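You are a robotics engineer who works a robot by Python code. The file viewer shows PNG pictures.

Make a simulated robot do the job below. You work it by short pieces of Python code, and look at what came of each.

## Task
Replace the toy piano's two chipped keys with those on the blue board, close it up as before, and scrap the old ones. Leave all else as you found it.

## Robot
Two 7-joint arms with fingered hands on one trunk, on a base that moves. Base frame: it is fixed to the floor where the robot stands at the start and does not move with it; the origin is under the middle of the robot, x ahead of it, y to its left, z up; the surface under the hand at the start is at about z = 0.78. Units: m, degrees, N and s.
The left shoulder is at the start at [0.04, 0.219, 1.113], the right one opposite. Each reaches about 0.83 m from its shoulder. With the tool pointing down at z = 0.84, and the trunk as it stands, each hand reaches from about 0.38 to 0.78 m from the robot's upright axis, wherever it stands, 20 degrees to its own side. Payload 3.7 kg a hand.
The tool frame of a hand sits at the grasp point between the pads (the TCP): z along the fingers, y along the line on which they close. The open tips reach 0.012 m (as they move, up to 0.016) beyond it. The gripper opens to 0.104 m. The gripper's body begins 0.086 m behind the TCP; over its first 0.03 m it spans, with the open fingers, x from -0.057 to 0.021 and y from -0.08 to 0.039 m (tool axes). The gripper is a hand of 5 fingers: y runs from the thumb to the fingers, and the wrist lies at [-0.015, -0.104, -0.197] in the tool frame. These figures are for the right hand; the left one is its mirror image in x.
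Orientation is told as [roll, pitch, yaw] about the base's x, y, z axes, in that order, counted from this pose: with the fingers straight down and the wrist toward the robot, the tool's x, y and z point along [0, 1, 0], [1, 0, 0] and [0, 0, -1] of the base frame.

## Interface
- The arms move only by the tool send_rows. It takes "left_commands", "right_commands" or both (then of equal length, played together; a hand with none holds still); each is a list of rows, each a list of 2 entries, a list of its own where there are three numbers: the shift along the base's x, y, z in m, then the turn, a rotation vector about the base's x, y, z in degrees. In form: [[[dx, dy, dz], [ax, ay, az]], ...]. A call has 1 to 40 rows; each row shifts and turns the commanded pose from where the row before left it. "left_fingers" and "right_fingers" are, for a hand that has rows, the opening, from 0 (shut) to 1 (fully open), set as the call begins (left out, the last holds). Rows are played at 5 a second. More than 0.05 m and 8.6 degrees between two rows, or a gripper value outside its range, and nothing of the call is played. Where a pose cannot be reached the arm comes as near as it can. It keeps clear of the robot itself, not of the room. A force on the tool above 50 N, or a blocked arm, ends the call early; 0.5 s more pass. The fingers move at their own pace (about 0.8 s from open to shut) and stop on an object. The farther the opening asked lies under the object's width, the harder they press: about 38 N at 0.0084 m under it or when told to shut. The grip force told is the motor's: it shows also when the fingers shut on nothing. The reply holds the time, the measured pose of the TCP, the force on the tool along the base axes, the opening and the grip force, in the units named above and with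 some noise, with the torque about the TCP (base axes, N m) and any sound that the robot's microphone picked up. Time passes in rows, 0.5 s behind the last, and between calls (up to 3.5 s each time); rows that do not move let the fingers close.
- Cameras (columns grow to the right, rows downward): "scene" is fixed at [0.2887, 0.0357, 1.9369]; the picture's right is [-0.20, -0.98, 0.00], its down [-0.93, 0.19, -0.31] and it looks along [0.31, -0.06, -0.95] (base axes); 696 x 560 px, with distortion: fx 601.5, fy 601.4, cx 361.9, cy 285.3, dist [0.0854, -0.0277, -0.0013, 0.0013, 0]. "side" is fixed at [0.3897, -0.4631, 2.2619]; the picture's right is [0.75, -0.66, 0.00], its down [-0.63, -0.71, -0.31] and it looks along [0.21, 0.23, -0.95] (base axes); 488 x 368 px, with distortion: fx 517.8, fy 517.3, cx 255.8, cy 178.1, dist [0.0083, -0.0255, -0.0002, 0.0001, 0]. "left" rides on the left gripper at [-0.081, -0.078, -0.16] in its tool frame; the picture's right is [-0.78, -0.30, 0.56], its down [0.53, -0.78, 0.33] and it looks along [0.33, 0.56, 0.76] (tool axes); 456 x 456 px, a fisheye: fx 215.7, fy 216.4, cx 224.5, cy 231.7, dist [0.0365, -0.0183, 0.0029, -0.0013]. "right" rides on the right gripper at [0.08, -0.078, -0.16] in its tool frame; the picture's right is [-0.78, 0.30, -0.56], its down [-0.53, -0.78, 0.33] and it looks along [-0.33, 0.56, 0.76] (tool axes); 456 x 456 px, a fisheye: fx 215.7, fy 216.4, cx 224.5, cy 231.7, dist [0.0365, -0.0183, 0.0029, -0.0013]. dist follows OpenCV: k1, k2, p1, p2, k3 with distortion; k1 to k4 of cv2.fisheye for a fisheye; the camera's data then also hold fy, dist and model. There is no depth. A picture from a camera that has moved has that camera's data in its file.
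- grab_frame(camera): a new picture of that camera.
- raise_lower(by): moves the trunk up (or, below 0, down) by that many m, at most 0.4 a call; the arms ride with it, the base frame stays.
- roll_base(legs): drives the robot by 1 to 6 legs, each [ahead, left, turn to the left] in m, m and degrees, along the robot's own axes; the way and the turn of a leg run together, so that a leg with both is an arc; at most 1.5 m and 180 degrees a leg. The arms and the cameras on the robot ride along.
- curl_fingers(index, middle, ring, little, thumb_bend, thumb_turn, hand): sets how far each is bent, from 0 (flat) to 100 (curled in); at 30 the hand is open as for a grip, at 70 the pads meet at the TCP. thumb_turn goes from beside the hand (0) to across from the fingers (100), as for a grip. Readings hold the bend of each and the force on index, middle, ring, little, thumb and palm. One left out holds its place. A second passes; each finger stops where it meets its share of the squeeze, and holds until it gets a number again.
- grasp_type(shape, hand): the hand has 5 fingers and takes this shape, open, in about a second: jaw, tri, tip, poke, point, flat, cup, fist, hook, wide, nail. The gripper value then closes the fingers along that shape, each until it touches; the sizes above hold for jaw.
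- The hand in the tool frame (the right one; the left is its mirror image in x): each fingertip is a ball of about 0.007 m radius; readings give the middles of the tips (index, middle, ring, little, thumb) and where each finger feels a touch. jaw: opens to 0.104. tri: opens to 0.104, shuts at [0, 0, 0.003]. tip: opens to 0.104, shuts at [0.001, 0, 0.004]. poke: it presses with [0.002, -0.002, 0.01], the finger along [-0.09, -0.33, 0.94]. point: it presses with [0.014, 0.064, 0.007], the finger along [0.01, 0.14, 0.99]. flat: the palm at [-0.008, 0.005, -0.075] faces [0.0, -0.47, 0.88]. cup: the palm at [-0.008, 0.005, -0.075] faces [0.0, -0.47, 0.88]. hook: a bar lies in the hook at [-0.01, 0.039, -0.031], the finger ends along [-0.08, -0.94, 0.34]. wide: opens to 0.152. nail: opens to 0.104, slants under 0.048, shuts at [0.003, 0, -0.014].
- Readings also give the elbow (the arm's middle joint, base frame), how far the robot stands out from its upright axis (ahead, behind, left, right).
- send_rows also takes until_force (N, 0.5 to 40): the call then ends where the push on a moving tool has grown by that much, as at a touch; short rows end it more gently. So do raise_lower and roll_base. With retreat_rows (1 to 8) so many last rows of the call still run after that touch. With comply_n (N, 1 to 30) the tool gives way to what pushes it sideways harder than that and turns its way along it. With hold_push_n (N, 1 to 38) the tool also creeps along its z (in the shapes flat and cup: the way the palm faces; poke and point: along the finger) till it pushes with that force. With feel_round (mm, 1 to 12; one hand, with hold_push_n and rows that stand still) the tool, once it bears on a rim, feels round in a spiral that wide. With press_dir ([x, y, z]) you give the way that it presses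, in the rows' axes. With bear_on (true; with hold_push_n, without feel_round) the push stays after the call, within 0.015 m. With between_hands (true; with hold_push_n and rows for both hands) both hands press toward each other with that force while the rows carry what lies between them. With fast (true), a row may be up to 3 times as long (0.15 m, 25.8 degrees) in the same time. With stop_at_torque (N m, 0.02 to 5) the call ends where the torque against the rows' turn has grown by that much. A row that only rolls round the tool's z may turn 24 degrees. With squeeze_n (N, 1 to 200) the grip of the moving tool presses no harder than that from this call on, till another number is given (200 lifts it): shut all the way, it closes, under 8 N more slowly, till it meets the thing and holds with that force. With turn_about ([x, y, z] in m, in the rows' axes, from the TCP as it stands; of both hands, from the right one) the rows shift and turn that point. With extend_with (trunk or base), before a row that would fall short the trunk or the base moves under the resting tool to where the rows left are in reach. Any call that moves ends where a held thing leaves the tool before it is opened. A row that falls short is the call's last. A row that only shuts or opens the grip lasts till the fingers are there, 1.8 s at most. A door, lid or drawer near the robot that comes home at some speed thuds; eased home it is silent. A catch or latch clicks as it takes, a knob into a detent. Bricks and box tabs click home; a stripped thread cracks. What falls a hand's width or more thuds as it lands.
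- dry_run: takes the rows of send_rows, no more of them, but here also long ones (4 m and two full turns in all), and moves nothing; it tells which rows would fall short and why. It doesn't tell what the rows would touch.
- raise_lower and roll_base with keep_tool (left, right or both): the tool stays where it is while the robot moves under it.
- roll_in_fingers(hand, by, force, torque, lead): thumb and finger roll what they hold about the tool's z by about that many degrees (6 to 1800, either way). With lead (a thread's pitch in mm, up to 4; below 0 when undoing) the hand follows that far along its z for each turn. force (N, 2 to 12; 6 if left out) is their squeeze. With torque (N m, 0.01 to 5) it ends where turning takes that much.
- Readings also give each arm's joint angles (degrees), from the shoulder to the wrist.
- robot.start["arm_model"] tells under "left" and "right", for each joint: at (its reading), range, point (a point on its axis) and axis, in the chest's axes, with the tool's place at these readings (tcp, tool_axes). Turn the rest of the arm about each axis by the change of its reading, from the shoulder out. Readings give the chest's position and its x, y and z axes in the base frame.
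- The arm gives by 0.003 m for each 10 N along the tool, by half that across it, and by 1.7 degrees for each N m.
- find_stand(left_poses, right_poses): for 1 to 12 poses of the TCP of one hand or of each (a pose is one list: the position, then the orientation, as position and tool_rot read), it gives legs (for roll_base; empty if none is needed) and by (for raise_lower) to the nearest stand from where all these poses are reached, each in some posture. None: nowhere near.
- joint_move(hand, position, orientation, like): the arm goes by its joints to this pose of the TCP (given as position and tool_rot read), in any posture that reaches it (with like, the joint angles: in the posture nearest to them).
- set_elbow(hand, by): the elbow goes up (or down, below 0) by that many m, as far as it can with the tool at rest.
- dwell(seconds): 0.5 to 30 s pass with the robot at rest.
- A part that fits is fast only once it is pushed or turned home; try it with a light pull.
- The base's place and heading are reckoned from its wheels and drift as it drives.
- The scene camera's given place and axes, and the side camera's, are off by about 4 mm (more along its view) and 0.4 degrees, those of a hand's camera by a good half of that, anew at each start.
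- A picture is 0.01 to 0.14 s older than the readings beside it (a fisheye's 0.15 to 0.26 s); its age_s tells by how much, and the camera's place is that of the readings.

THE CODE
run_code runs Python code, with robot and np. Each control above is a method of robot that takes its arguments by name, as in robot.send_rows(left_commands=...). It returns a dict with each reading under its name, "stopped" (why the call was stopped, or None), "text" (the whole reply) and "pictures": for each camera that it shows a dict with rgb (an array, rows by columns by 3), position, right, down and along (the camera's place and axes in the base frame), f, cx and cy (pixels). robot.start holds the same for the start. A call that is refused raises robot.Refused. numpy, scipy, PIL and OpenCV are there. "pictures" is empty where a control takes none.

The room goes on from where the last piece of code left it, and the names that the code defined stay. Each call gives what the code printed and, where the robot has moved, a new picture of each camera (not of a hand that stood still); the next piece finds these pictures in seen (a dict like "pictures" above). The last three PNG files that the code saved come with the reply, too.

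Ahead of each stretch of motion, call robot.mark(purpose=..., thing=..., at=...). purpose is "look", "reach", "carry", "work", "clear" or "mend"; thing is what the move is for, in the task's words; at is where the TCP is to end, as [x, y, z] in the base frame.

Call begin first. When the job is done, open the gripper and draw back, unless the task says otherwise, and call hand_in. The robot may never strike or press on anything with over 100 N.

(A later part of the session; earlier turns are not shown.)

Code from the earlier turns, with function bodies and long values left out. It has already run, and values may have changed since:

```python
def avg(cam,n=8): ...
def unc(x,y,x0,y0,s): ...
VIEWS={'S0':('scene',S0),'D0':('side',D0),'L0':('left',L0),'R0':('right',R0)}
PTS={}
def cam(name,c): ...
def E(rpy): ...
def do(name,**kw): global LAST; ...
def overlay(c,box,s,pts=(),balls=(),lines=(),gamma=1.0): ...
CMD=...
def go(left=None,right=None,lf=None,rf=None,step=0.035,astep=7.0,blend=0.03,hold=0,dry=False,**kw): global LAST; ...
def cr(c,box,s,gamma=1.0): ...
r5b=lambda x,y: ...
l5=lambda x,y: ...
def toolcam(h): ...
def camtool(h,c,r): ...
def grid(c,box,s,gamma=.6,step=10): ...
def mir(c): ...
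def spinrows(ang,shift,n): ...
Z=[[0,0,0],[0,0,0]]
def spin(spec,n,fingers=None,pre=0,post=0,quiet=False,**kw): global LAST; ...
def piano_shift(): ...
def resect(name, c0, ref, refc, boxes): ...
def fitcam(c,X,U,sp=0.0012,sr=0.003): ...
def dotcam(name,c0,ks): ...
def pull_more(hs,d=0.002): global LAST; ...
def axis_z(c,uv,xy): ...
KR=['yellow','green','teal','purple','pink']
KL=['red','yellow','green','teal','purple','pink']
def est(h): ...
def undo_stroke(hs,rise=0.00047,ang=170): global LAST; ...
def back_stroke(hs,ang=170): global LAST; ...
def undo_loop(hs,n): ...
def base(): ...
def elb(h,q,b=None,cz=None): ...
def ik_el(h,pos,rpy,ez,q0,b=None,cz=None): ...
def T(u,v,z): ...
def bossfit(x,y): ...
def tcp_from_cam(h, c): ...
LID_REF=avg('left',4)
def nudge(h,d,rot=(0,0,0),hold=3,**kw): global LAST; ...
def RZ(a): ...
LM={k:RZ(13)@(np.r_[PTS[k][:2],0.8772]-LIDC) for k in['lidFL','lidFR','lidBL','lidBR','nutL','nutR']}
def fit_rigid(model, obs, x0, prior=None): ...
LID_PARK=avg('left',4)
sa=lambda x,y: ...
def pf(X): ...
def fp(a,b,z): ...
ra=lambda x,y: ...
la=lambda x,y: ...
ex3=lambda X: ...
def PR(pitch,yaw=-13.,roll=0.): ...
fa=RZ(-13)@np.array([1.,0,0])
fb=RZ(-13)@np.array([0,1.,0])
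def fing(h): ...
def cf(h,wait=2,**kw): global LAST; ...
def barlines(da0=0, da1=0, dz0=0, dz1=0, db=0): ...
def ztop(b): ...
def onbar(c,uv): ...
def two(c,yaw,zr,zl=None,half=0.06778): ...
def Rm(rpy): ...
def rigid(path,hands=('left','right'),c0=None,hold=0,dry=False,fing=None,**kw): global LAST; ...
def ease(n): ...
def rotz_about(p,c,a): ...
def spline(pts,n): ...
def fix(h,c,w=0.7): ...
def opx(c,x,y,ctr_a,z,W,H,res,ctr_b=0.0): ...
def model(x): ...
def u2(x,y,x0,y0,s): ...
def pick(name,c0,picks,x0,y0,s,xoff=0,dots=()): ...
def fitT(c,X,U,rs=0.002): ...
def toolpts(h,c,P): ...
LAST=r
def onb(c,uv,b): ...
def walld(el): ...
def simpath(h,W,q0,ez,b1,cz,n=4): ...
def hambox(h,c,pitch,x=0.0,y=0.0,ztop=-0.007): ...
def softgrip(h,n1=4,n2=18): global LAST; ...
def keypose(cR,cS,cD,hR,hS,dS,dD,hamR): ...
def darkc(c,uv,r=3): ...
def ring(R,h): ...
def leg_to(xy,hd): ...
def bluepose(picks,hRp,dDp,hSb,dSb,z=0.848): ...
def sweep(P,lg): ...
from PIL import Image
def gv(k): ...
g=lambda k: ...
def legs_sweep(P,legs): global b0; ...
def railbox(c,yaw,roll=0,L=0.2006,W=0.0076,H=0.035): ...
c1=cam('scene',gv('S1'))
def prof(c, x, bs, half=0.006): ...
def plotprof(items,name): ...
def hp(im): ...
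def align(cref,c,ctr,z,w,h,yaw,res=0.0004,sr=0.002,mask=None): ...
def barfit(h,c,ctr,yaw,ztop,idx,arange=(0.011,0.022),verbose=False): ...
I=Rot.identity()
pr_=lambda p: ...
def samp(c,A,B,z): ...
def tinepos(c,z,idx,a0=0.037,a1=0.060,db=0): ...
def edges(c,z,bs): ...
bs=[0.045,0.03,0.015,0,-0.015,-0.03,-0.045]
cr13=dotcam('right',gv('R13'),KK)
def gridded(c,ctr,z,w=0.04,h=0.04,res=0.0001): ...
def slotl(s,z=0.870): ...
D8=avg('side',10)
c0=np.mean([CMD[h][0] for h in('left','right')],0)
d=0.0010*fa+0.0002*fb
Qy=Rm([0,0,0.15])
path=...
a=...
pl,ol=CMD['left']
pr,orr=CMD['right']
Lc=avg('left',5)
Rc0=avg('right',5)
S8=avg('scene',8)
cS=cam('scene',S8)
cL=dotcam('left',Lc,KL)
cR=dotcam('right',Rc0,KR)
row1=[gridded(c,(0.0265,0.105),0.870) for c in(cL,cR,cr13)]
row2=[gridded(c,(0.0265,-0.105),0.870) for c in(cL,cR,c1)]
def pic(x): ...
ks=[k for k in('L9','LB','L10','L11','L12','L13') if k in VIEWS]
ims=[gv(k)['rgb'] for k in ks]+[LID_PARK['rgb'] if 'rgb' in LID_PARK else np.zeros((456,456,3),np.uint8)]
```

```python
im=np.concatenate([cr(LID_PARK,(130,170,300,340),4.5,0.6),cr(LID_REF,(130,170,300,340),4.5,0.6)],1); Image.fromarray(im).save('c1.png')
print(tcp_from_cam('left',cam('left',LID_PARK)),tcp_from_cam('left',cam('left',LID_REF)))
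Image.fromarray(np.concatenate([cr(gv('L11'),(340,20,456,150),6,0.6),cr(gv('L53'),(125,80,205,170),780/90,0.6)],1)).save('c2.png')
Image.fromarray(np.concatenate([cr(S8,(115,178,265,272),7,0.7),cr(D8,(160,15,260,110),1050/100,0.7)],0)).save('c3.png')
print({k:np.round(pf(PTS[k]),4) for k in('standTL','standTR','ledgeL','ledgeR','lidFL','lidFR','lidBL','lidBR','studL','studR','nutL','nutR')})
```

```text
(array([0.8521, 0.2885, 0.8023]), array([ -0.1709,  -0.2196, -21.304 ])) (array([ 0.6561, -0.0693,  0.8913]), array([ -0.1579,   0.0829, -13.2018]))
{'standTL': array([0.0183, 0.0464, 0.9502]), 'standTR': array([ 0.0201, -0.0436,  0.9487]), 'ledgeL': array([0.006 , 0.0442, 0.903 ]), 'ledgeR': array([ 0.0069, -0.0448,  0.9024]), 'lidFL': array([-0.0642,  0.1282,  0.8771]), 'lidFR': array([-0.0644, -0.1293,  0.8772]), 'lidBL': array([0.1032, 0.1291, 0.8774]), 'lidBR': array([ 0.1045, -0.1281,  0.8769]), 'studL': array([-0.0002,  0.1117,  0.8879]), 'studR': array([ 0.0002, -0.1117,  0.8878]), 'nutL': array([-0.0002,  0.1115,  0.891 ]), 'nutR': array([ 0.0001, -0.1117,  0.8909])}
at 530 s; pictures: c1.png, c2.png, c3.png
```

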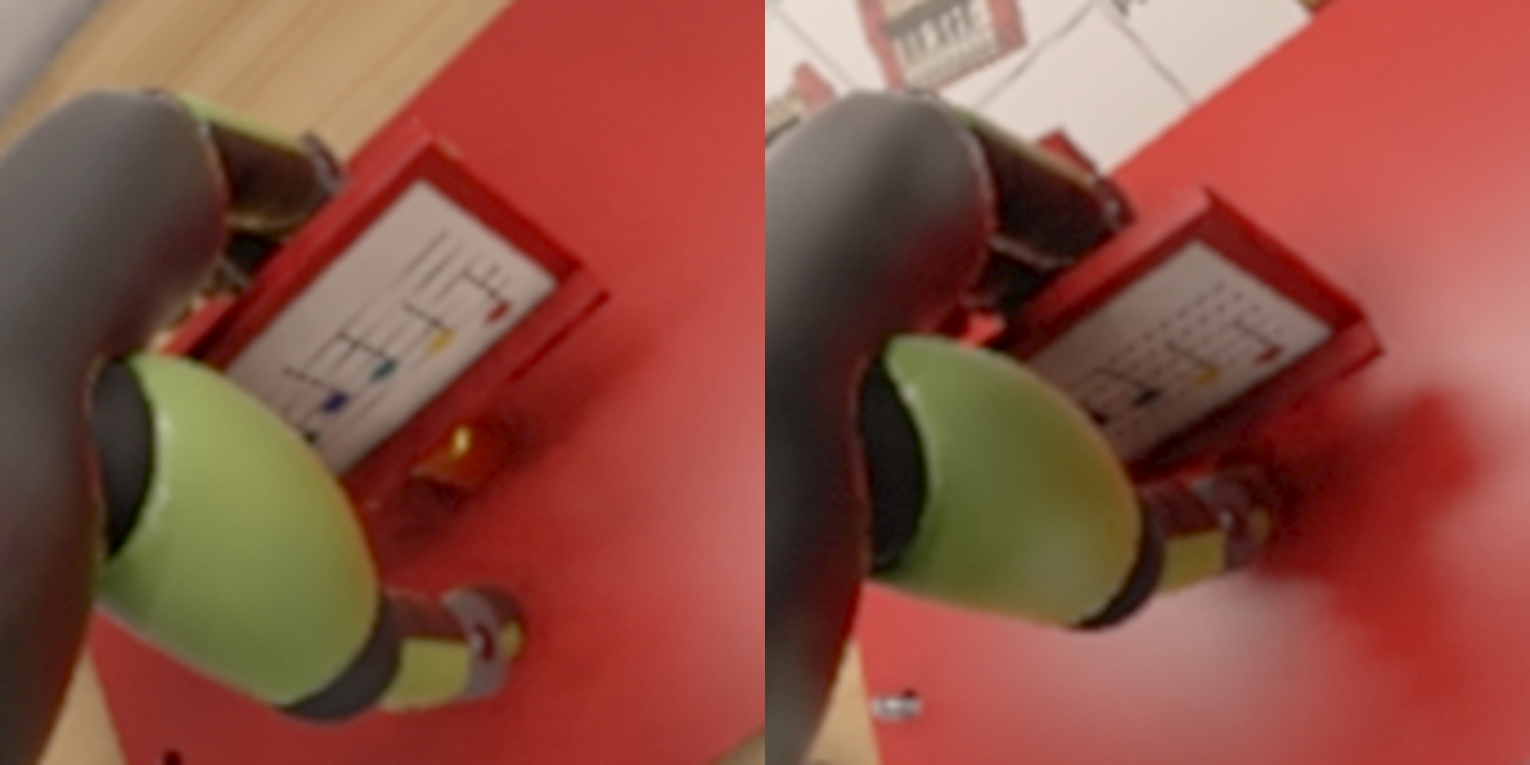

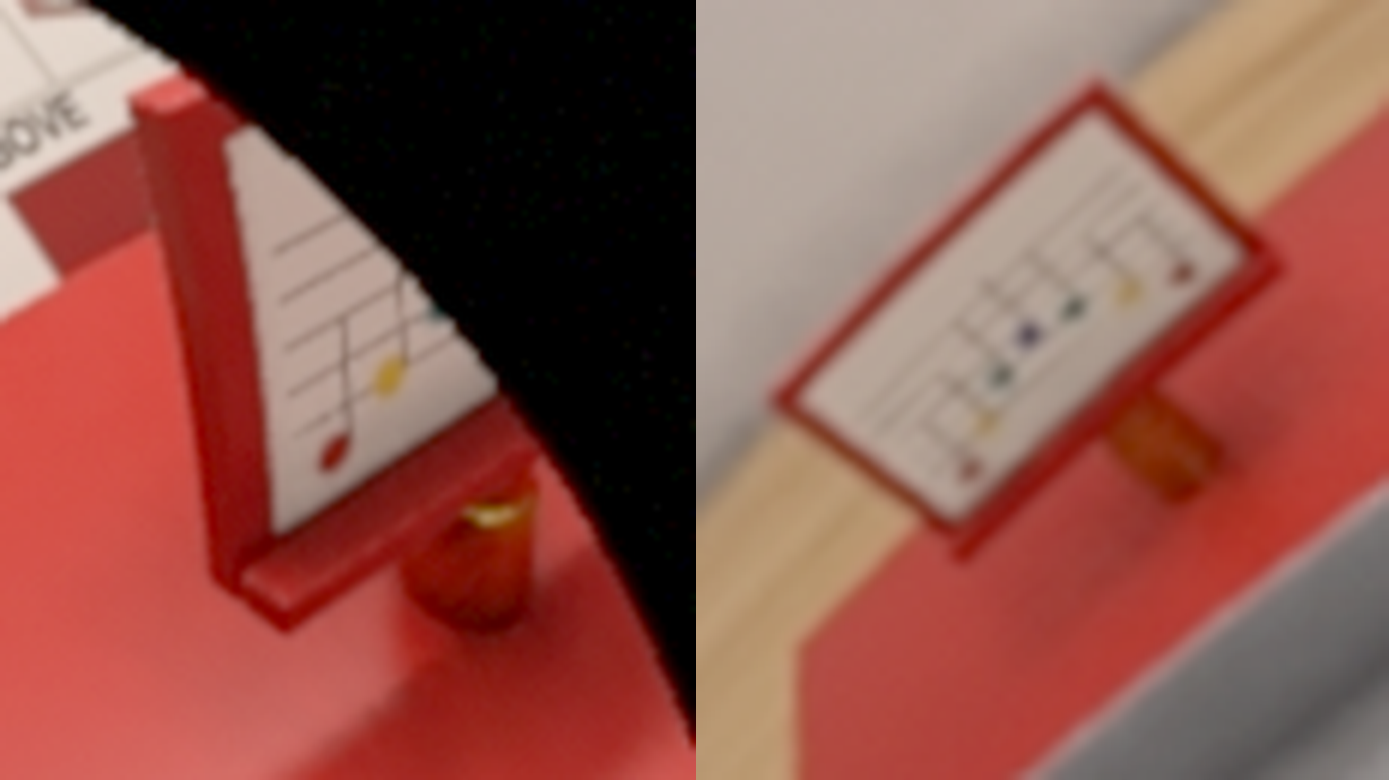

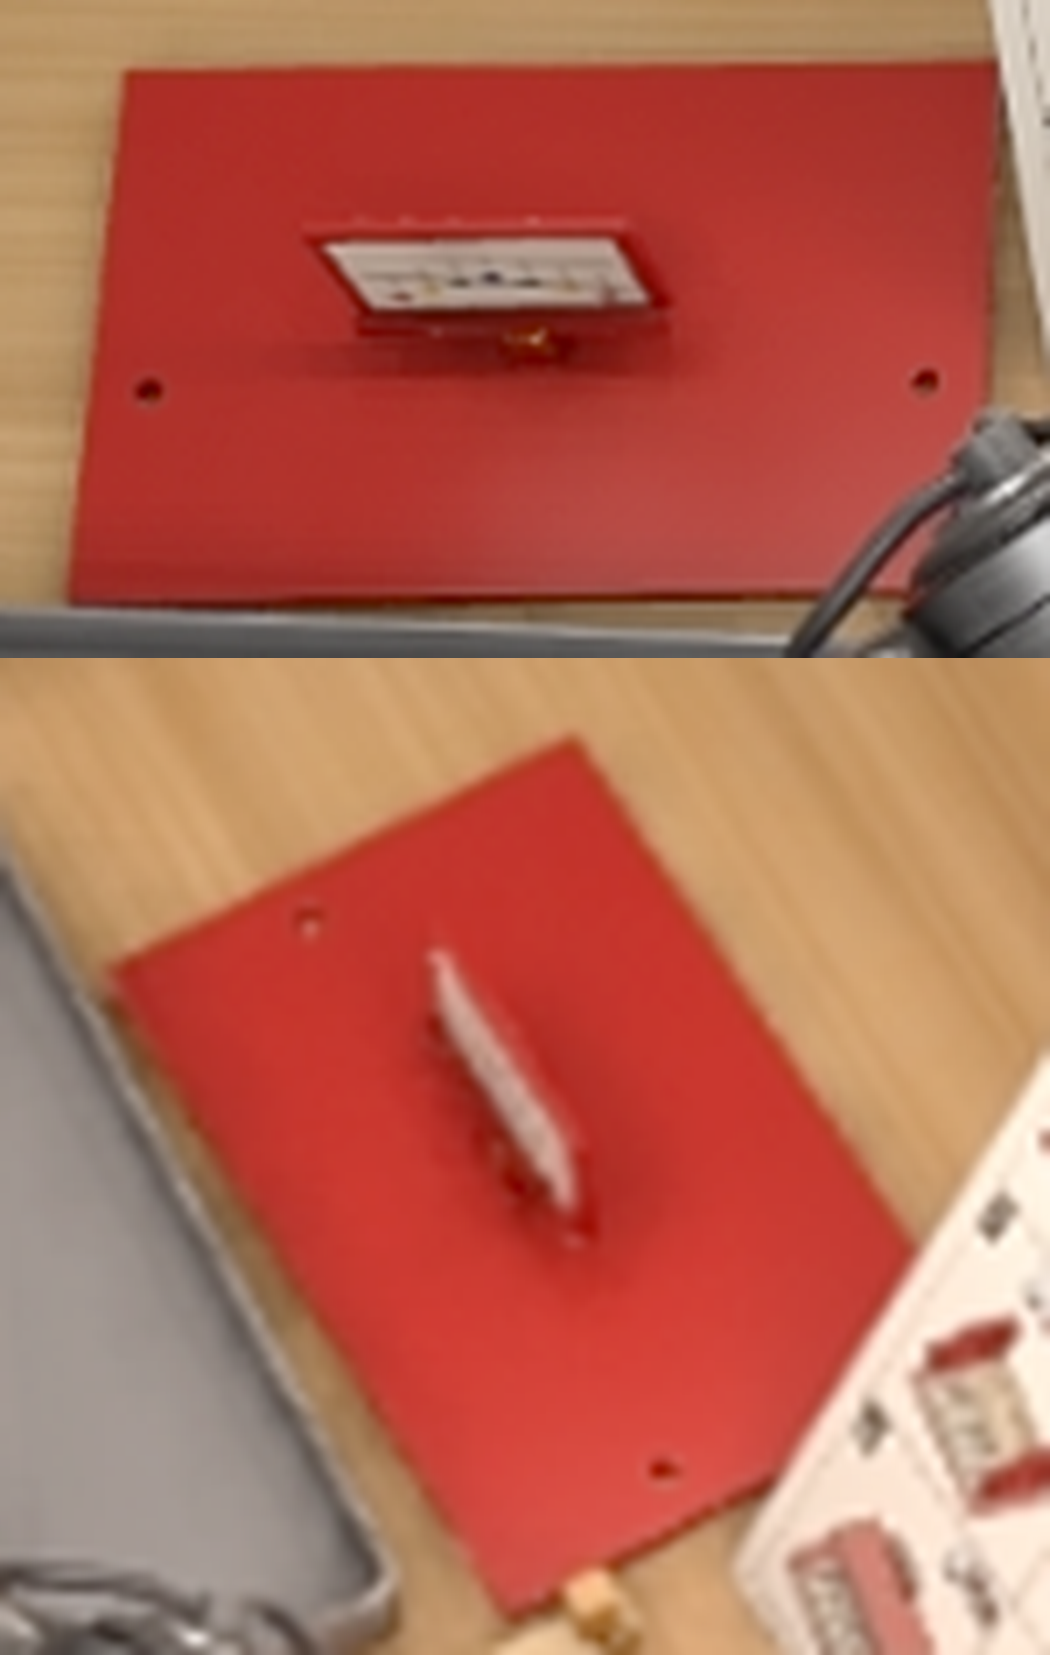

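```python
cS=cam('scene',S8); cD=cam('side',D8); cP=cam('left',LID_PARK)
obs=[(cS,'lidBL',unc(125,72,115,178,7)),(cS,'lidFL',unc(68,594,115,178,7)),(cS,'nutL',unc(148,390,115,178,7)),(cS,'nutR',unc(925,380,115,178,7)),(cS,'lidBR',unc(1001,62,115,178,7)),
     (cD,'lidBL',unc(576,735-658,160,15,10.5)),(cD,'lidFL',unc(108,970-658,160,15,10.5)),(cD,'nutL',unc(309,921-658,160,15,10.5)),(cD,'nutR',unc(662,1469-658,160,15,10.5))]
for k,uv in(('nutR',(338,196.5)),('nutL',(168,340))): obs.append((cP,k,uv))
xl,res=fit_rigid(LM,obs,[0.852,0.288,0.7885,0,0,-12],prior=[0.01,0.01,0.0005,0.05,0.05,5]); print(np.round(xl,4),res)
def lidl(x):
    R=E(x[3:]); P=lambda k:x[:3]+R.apply(LM[k]); t=np.linspace(0,2*np.pi,13)
    return [[P('lidFL'),P('lidFR'),P('lidBR'),P('lidBL'),P('lidFL')]]+[[P(k)+R.apply([0.00375*np.cos(a),0.00375*np.sin(a),0]) for a in t] for k in('nutL','nutR')]
Image.fromarray(overlay(cP,(140,120,420,410),4,lines=lidl(xl),pts=[xl[:3]],gamma=0.7)).save('c1.png')
LG=np.array([xl[0],xl[1],0.8022]); oG=[0,0,xl[5]-3]
RW=fp(0.055,-0.228,0.925)
simpath('right',[(CMD['right'][0],CMD['right'][1]),(RW,[0,0,-13])],np.array(LAST['right_joint angles']),0.965,base(),1.114,n=2)
WL=[(np.array([0.76,0.20,0.945]),[0,0,-15]),(LG+[0,0,0.115],oG),(LG+[0,0,0.088],oG)]
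go(left=WL+[(LG,oG)],right=[(RW,[0,0,-13])],dry=True)
```

```text
[  0.8533   0.2848   0.7892   0.0024   0.009  -10.7024] [-0.3 -0.5 -0.1  0.5  0.3 -0.  -0.2  0.  -1.1 -0.7 -0.3 -0.2 -0.2  0.   0.3 -0.1  0.4  0.2  0.2  0.4  1.4 -1.4]
   [ 0.674 -0.115  0.928] [  2.   0. -13.] 0.0 [  42.   48.  -27.  122.   39. -104.   54.] [ 0.457 -0.353  0.965] wall 0.147
   [ 0.694 -0.155  0.925] [  0.   0. -13.] 0.0 [  38.   51.  -21.  118.   40. -101.   46.] [ 0.443 -0.369  0.965] wall 0.131
14 rows every row is in reach
left fingertips at the last pose, as now bent (base frame): [[0.869, 0.279, 0.815], [0.851, 0.295, 0.849], [0.851, 0.311, 0.858], [0.853, 0.322, 0.864], [0.834, 0.288, 0.816]]
right fingertips at the last pose, as now bent (base frame): [[0.661, -0.301, 0.937], [0.638, -0.307, 0.971], [0.632, -0.323, 0.979], [0.628, -0.333, 0.986], [0.627, -0.294, 0.939]]
at 530 s; pictures: scene, side, c1.png
```

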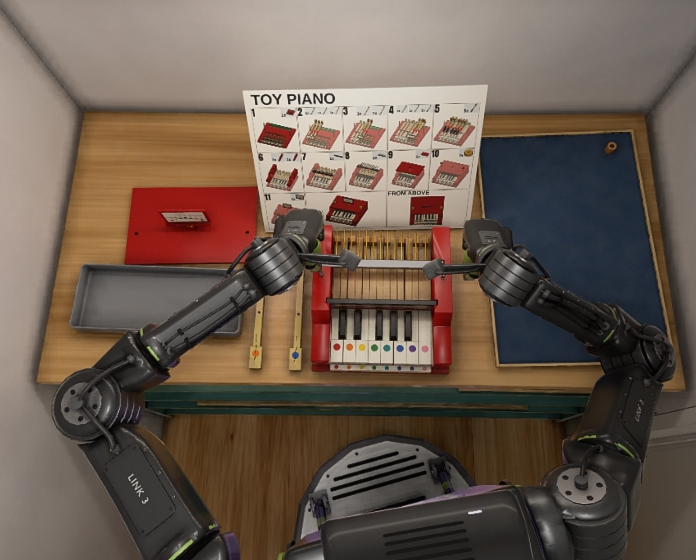

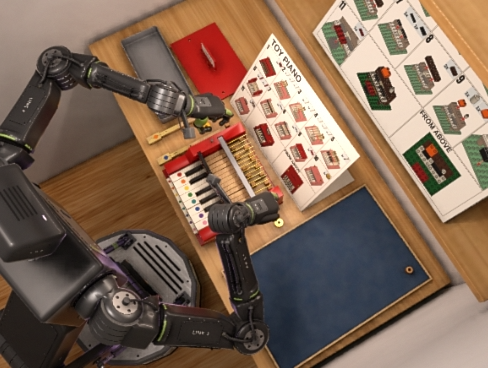

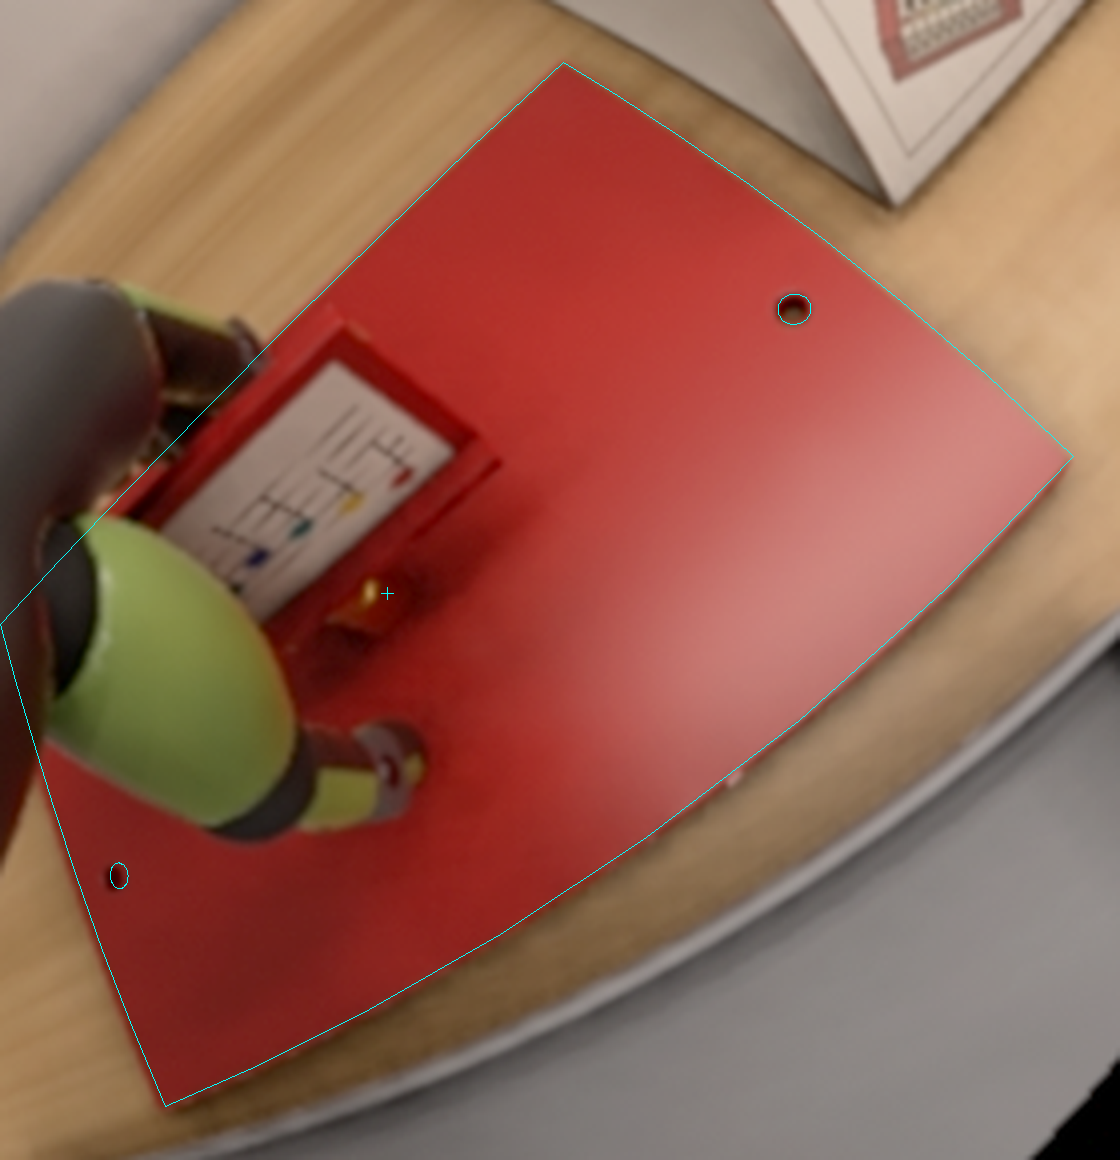

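```python
robot.mark(purpose='reach',thing='lid',at=[float(x) for x in LG])
do('grasp_type',shape='jaw',hand='left'); do('grasp_type',shape='tip',hand='right')
LG=np.array([xl[0],xl[1],0.8025])+Rm([0,0,-12]).apply([-0.0008,-0.004,0]); oG=[0,0,-12.0]
WL=[(np.array([0.75,0.20,0.945]),[0,0,-13]),(LG+[-0.004,0,0.125],oG),(LG+[0,0,0.088],oG)]
go(left=WL,right=[(RW,[0,0,-13])],lf=0.42,rf=0.37,step=0.028,hold=3)
Lc=avg('left',5); cL=cam('left',Lc); print(tcp_from_cam('left',cL)); print(LAST['left_fingertips'],LAST['left_bend'])
Image.fromarray(overlay(cL,(110,150,400,410),4,lines=lidl(xl),pts=[xl[:3]],gamma=0.7)).save('c1.png')
```

```text
t 530.7 stopped: None
  left [0.6847, 0.0359, 0.9512] [-8.1, 0.3, -14.2] F [-0.5, 0.2, 0.8] T [-0.03, 0.03, -0.02] gap 0.1011 grip 0.1 ff [0.1, 0.0, 0.0, 0.1, 0.0, 0.0]
    q [88.8, 27.3, -82.4, 97.4, 64.0, -69.4, 58.6] elbow(tab) [0.373 0.453 1.112] chest z 1.1134
t 531.6 stopped: None
  right [0.6236, -0.2135, 0.93] [3.2, 0.3, -13.5] F [0.3, 0.3, -0.1] T [-0.05, 0.0, -0.01] gap 0.0934 grip 0.0 ff [0.0, 0.0, 0.0, 0.1, 0.0, 0.0]
    q [45.7, 44.6, -31.9, 125.7, 38.6, -108.4, 61.2] elbow(tab) [ 0.472 -0.332  0.965] chest z 1.1134
t 535.1 stopped: None
  left [0.8516, 0.2821, 0.8903] [0.3, 0.2, -12.1] F [-1.1, 0.6, 0.9] T [0.0, 0.0, -0.01] gap 0.0439 grip 0.1 ff [0.0, 0.0, 0.0, 0.0, 0.0, 0.0]
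    q [82.6, 26.4, -77.0, 42.2, 78.4, -54.5, -0.5] elbow(tab) [0.373 0.449 1.087] chest z 1.1175
  right [0.6438, -0.3008, 0.9238] [0.1, 0.4, -13.4] F [-0.1, 0.1, 0.0] T [-0.02, -0.04, 0.02] gap 0.0397 grip 0.1 ff [0.0, 0.0, 0.0, 0.0, 0.0, 0.1]
    q [42.2, 58.0, -29.0, 118.9, 44.9, -95.2, 52.7] elbow(tab) [ 0.439 -0.389  1.   ] chest z 1.1175
  >> left_mean force: [0.08, 0.13, 0.04]
  >> right_mean force: [-0.13, 0.0, 0.21]
  >> left joints allow a turn about the tool's z of: [20.0, -70.0]
  >> right joints allow a turn about the tool's z of: [120.0, -210.0]
    left meas-cmd mm [-0.1  1.  -0.2] [ 0.3  0.2 -0.1]
    right meas-cmd mm [-0.6 -0.8 -1.2] [ 0.1  0.4 -0.4]
(array([0.852 , 0.282 , 0.8887]), array([  0.2441,   0.2071, -12.1634]))
[[-0.0058, 0.029, 0.0044], [0.0109, 0.0295, 0.004], [0.0279, 0.0303, 0.0011], [0.0429, 0.0322, -0.012], [0.0006, -0.0293, 0.0031]] [53.0, 53.0, 53.0, 53.0, 53.0, 100.0]
at 535 s; pictures: scene, right, left, side, c1.png
```

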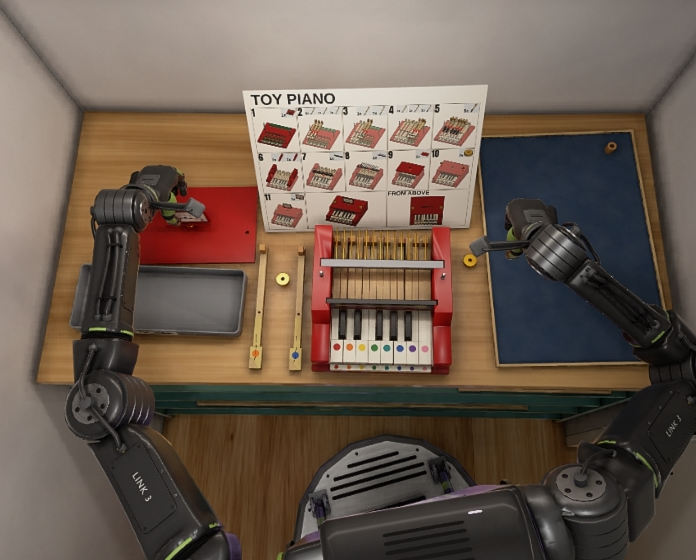

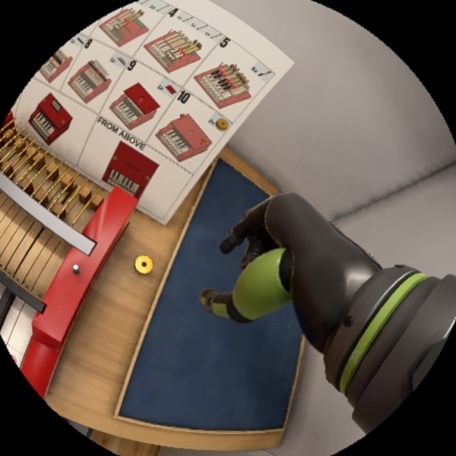

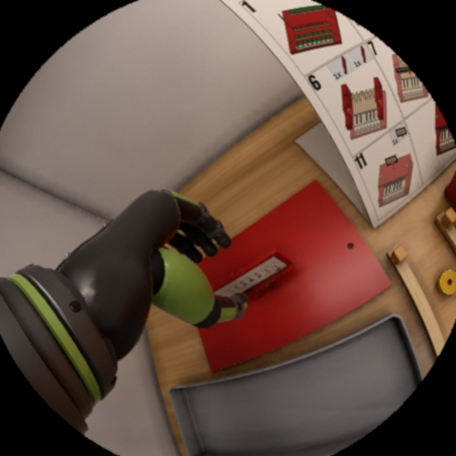

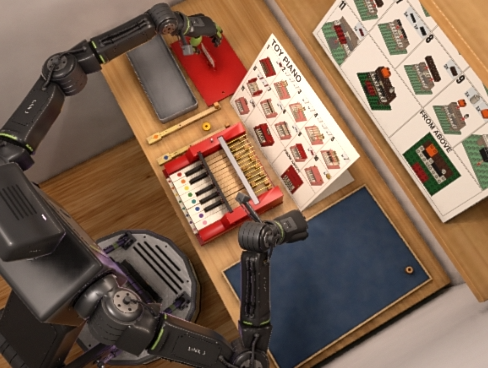

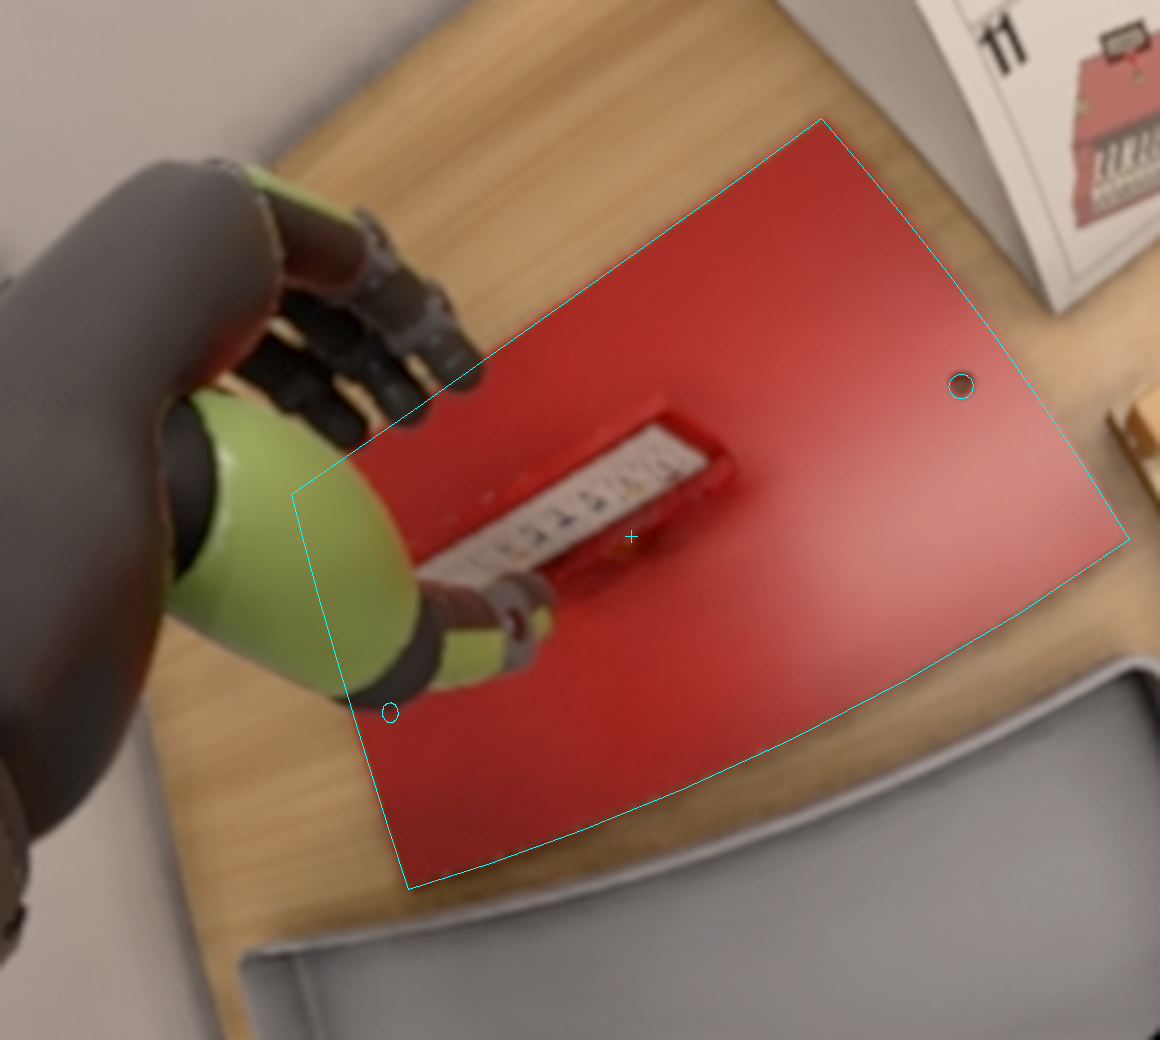

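```python
LG=CMD['left'][0]+Rm([0,0,-12]).apply([0.0006,0.0005,0]); LG[2]=0.8038
go(left=[(LG+[0,0,0.06],oG),(LG+[0,0,0.012],oG)],step=0.016)
go(left=[(LG,oG)],step=0.004,hold=3,until_force=3)
Lc=avg('left',5); cL=cam('left',Lc); print(tcp_from_cam('left',cL))
Image.fromarray(overlay(cL,(110,130,420,410),4,lines=lidl(xl),pts=[xl[:3]],gamma=0.6)).save('c1.png'); VIEWS['L59']=('left',Lc)
```

```text
t 537.5 stopped: None
  left [0.851, 0.28, 0.8152] [0.3, 0.1, -12.1] F [-0.2, -0.2, -0.1] T [-0.01, 0.0, -0.01] gap 0.0439 grip 0.0 ff [0.1, 0.1, 0.1, 0.1, 0.1, 0.1]
    q [76.1, 23.9, -75.6, 37.4, 77.4, -48.1, -3.7] elbow(tab) [0.373 0.434 1.048] chest z 1.1131
  >> left joints allow a turn about the tool's z of: [10.0, -60.0]
    left meas-cmd mm [-1.4 -1.4 -0.6] [ 0.3  0.1 -0.1]
t 539.3 stopped: None
  left [0.8514, 0.283, 0.8046] [0.3, 0.2, -12.1] F [0.0, 0.2, 0.4] T [0.0, 0.0, 0.02] gap 0.0439 grip 0.1 ff [0.1, 0.0, 0.1, 0.0, 0.1, 0.0]
    q [74.9, 23.2, -75.2, 35.8, 77.5, -46.9, -4.8] elbow(tab) [0.376 0.434 1.038] chest z 1.1131
  >> left_mean force: [-0.25, 0.25, 0.28]
  >> right_mean force: [-0.52, 0.37, -0.05]
  >> left joints allow a turn about the tool's z of: [10.0, -60.0]
    left meas-cmd mm [-1.   1.6  0.8] [ 0.3  0.2 -0.1]
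(array([0.8517, 0.2815, 0.8028]), array([  0.2342,   0.1964, -12.0903]))
at 539 s; pictures: scene, left, side, c1.png
```

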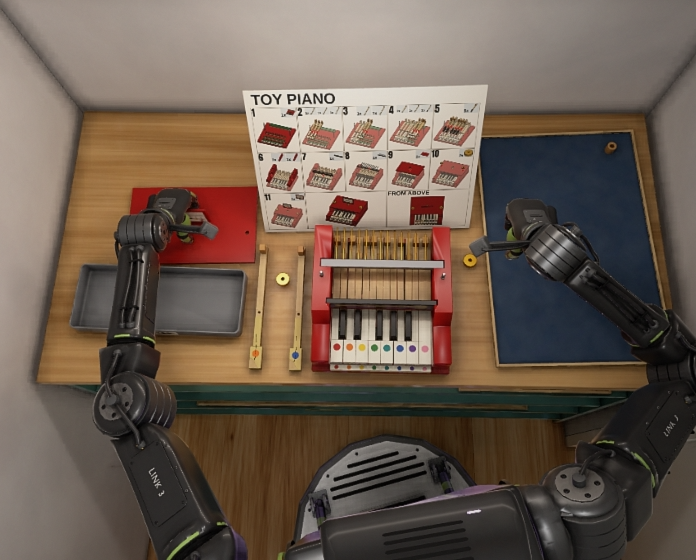

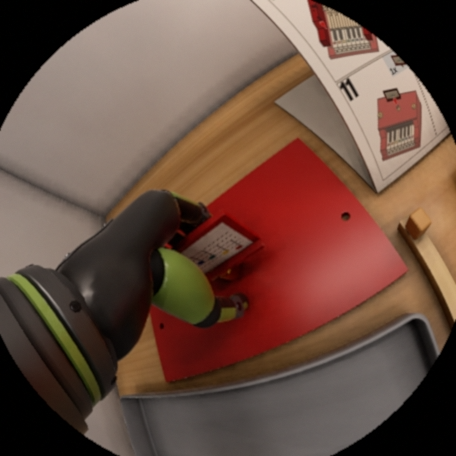

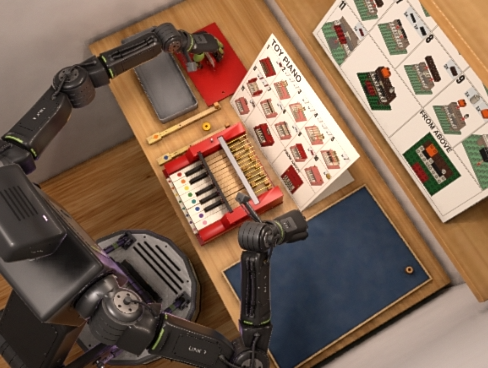

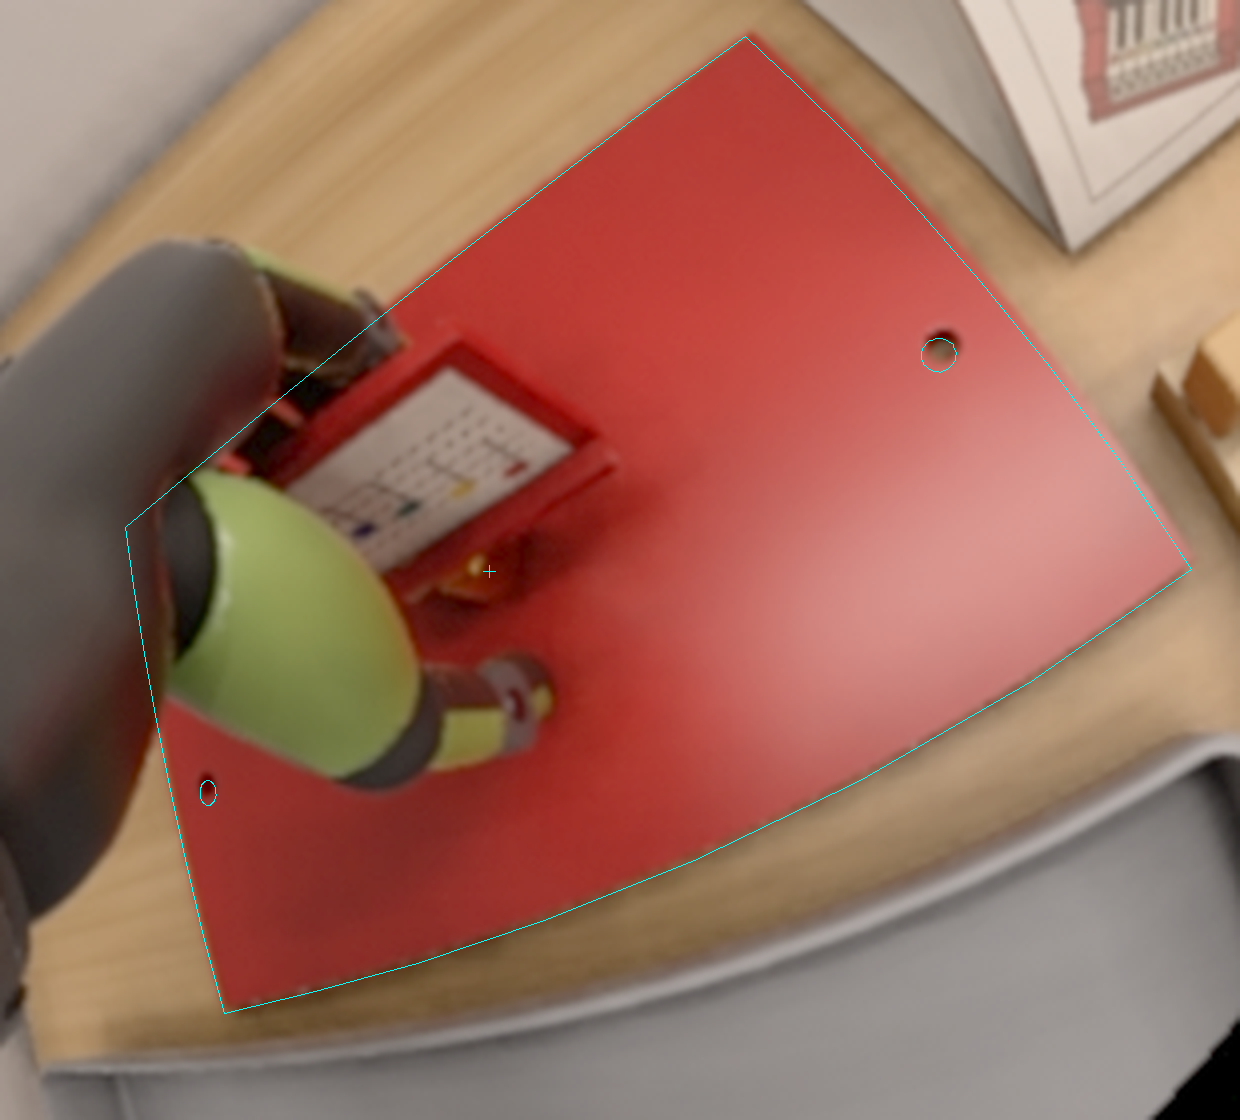

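```python
robot.mark(purpose='carry',thing='lid',at=[0.657,-0.069,0.891])
nudge('left',Rm([0,0,-12]).apply([0.0015,0,-0.0003]),hold=1,squeeze_n=20)
r=do('curl_fingers',index=76,middle=76,thumb_bend=76,hand='left'); print(r['left_fingertips'],r['left_bend'])
Lc=avg('left',5); cL=cam('left',Lc); print(tcp_from_cam('left',cL))
Image.fromarray(overlay(cL,(110,130,420,410),4,lines=lidl(xl),pts=[xl[:3]],gamma=0.6)).save('c1.png'); VIEWS['L60']=('left',Lc)
```

```text
539.8 None [0.8528, 0.2807, 0.803] [0.3, 0.2, -12.1] F [0.1, -0.2, 0.2] T [0.02, -0.04, -0.01] [0.1, 0.0, 0.1, 0.1, 0.0, 0.0]
t 541.1 stopped: None
  left [0.8533, 0.2823, 0.8045] [0.3, 0.2, -12.1] F [-1.4, 1.1, 1.0] T [0.02, 0.07, -0.01] gap 0.0099 grip 16.7 ff [8.0, 9.7, 0.1, 0.1, 16.0, 0.0]
    q [75.0, 22.6, -75.0, 34.6, 77.9, -47.0, -5.7] elbow(tab) [0.375 0.431 1.043] chest z 1.1131
  >> left_mean force: [-0.6, 0.49, 0.26]
  >> left_touch: [[-0.0054, 0.0123, 0.0018], [0.0077, 0.0115, 0.0049], -, -, [-0.0022, -0.0042, 0.004]]
  >> right_mean force: [-0.06, 0.08, -0.03]
[[-0.0083, 0.0153, 0.0011], [0.0113, 0.0152, -0.0006], [0.0279, 0.0303, 0.0011], [0.0429, 0.0322, -0.012], [-0.0021, -0.0097, 0.005]] [65.0, 67.0, 53.0, 53.0, 73.0, 100.0]
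(array([0.852 , 0.2815, 0.8027]), array([  0.1301,   0.2765, -12.0403]))
at 541 s; pictures: scene, left, side, c1.png
```

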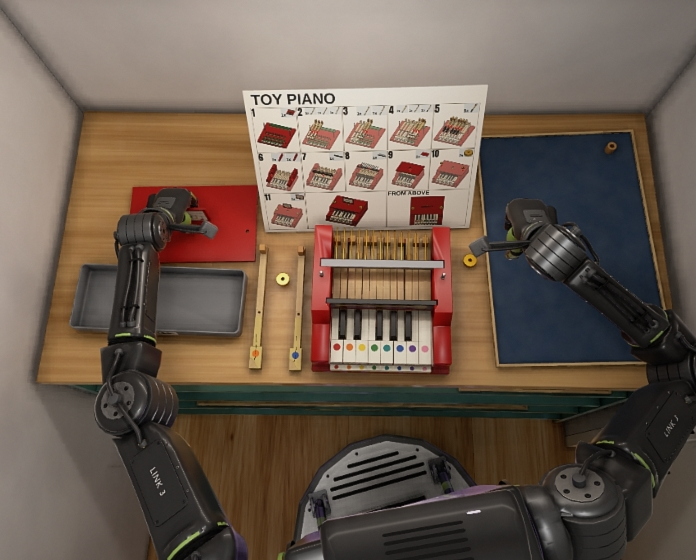

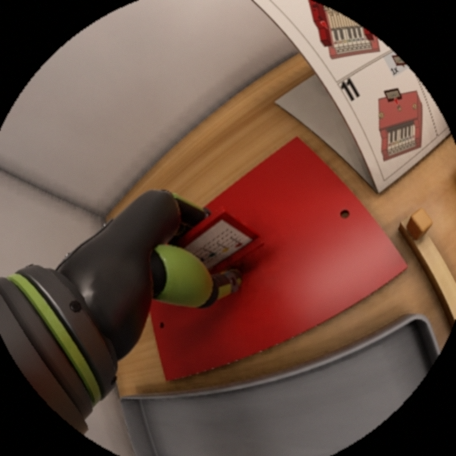

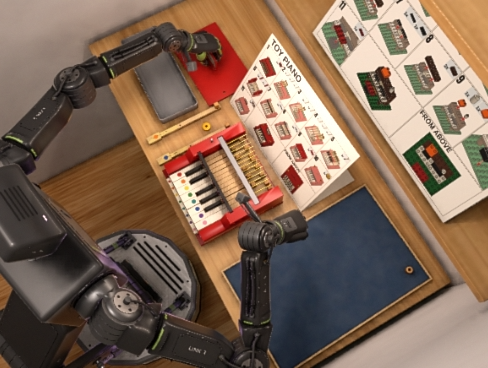

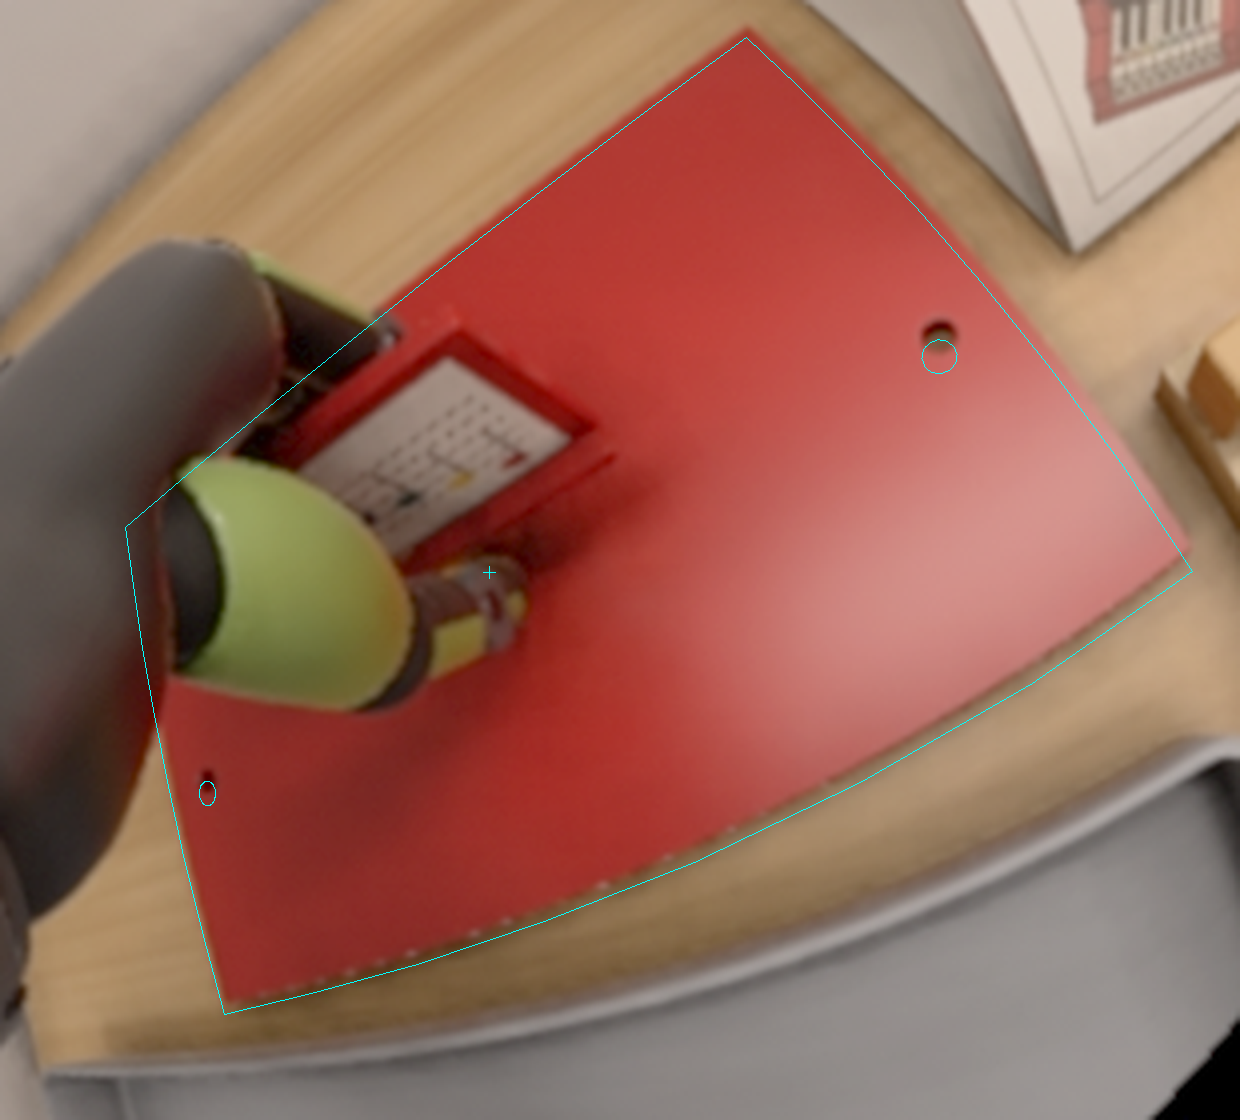

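```python
p0=CMD['left'][0].copy()
r=rigid([(p0+[0,0,z],I) for z in(0.001,0.004,0.010,0.019,0.030,0.040,0.046)],hands=('left',),hold=3)
Lc=avg('left',5); cL=cam('left',Lc); print(tcp_from_cam('left',cL)); VIEWS['L61']=('left',Lc)
x1=xl.copy(); x1[:3]+=[0.003,0,0.046]
Image.fromarray(overlay(cL,(110,130,420,410),4,lines=lidl(x1),gamma=0.6)).save('c1.png')
```

```text
t 543.1 stopped: None
  left [0.8538, 0.2827, 0.8493] [0.2, 0.2, -12.1] F [0.2, 0.4, -2.5] T [-0.02, 0.02, 0.01] gap 0.0098 grip 16.3 ff [8.1, 9.2, 0.1, 0.1, 15.0, 0.1]
    q [78.7, 25.0, -74.4, 39.5, 76.4, -51.9, -2.4] elbow(tab) [0.373 0.441 1.062] chest z 1.1131
  >> left_mean force: [-0.07, -0.17, -2.4]
  >> left_touch: [[-0.0051, 0.0124, 0.0017], [0.008, 0.0121, 0.0055], -, -, [-0.0024, -0.0036, 0.0043]]
  >> right_mean force: [-0.44, -0.22, -0.21]
  >> left joints allow a turn about the tool's z of: [10.0, -70.0]
(array([0.8532, 0.2829, 0.8481]), array([  0.1327,   0.3473, -12.1358]))
at 543 s; pictures: scene, left, side, c1.png
```

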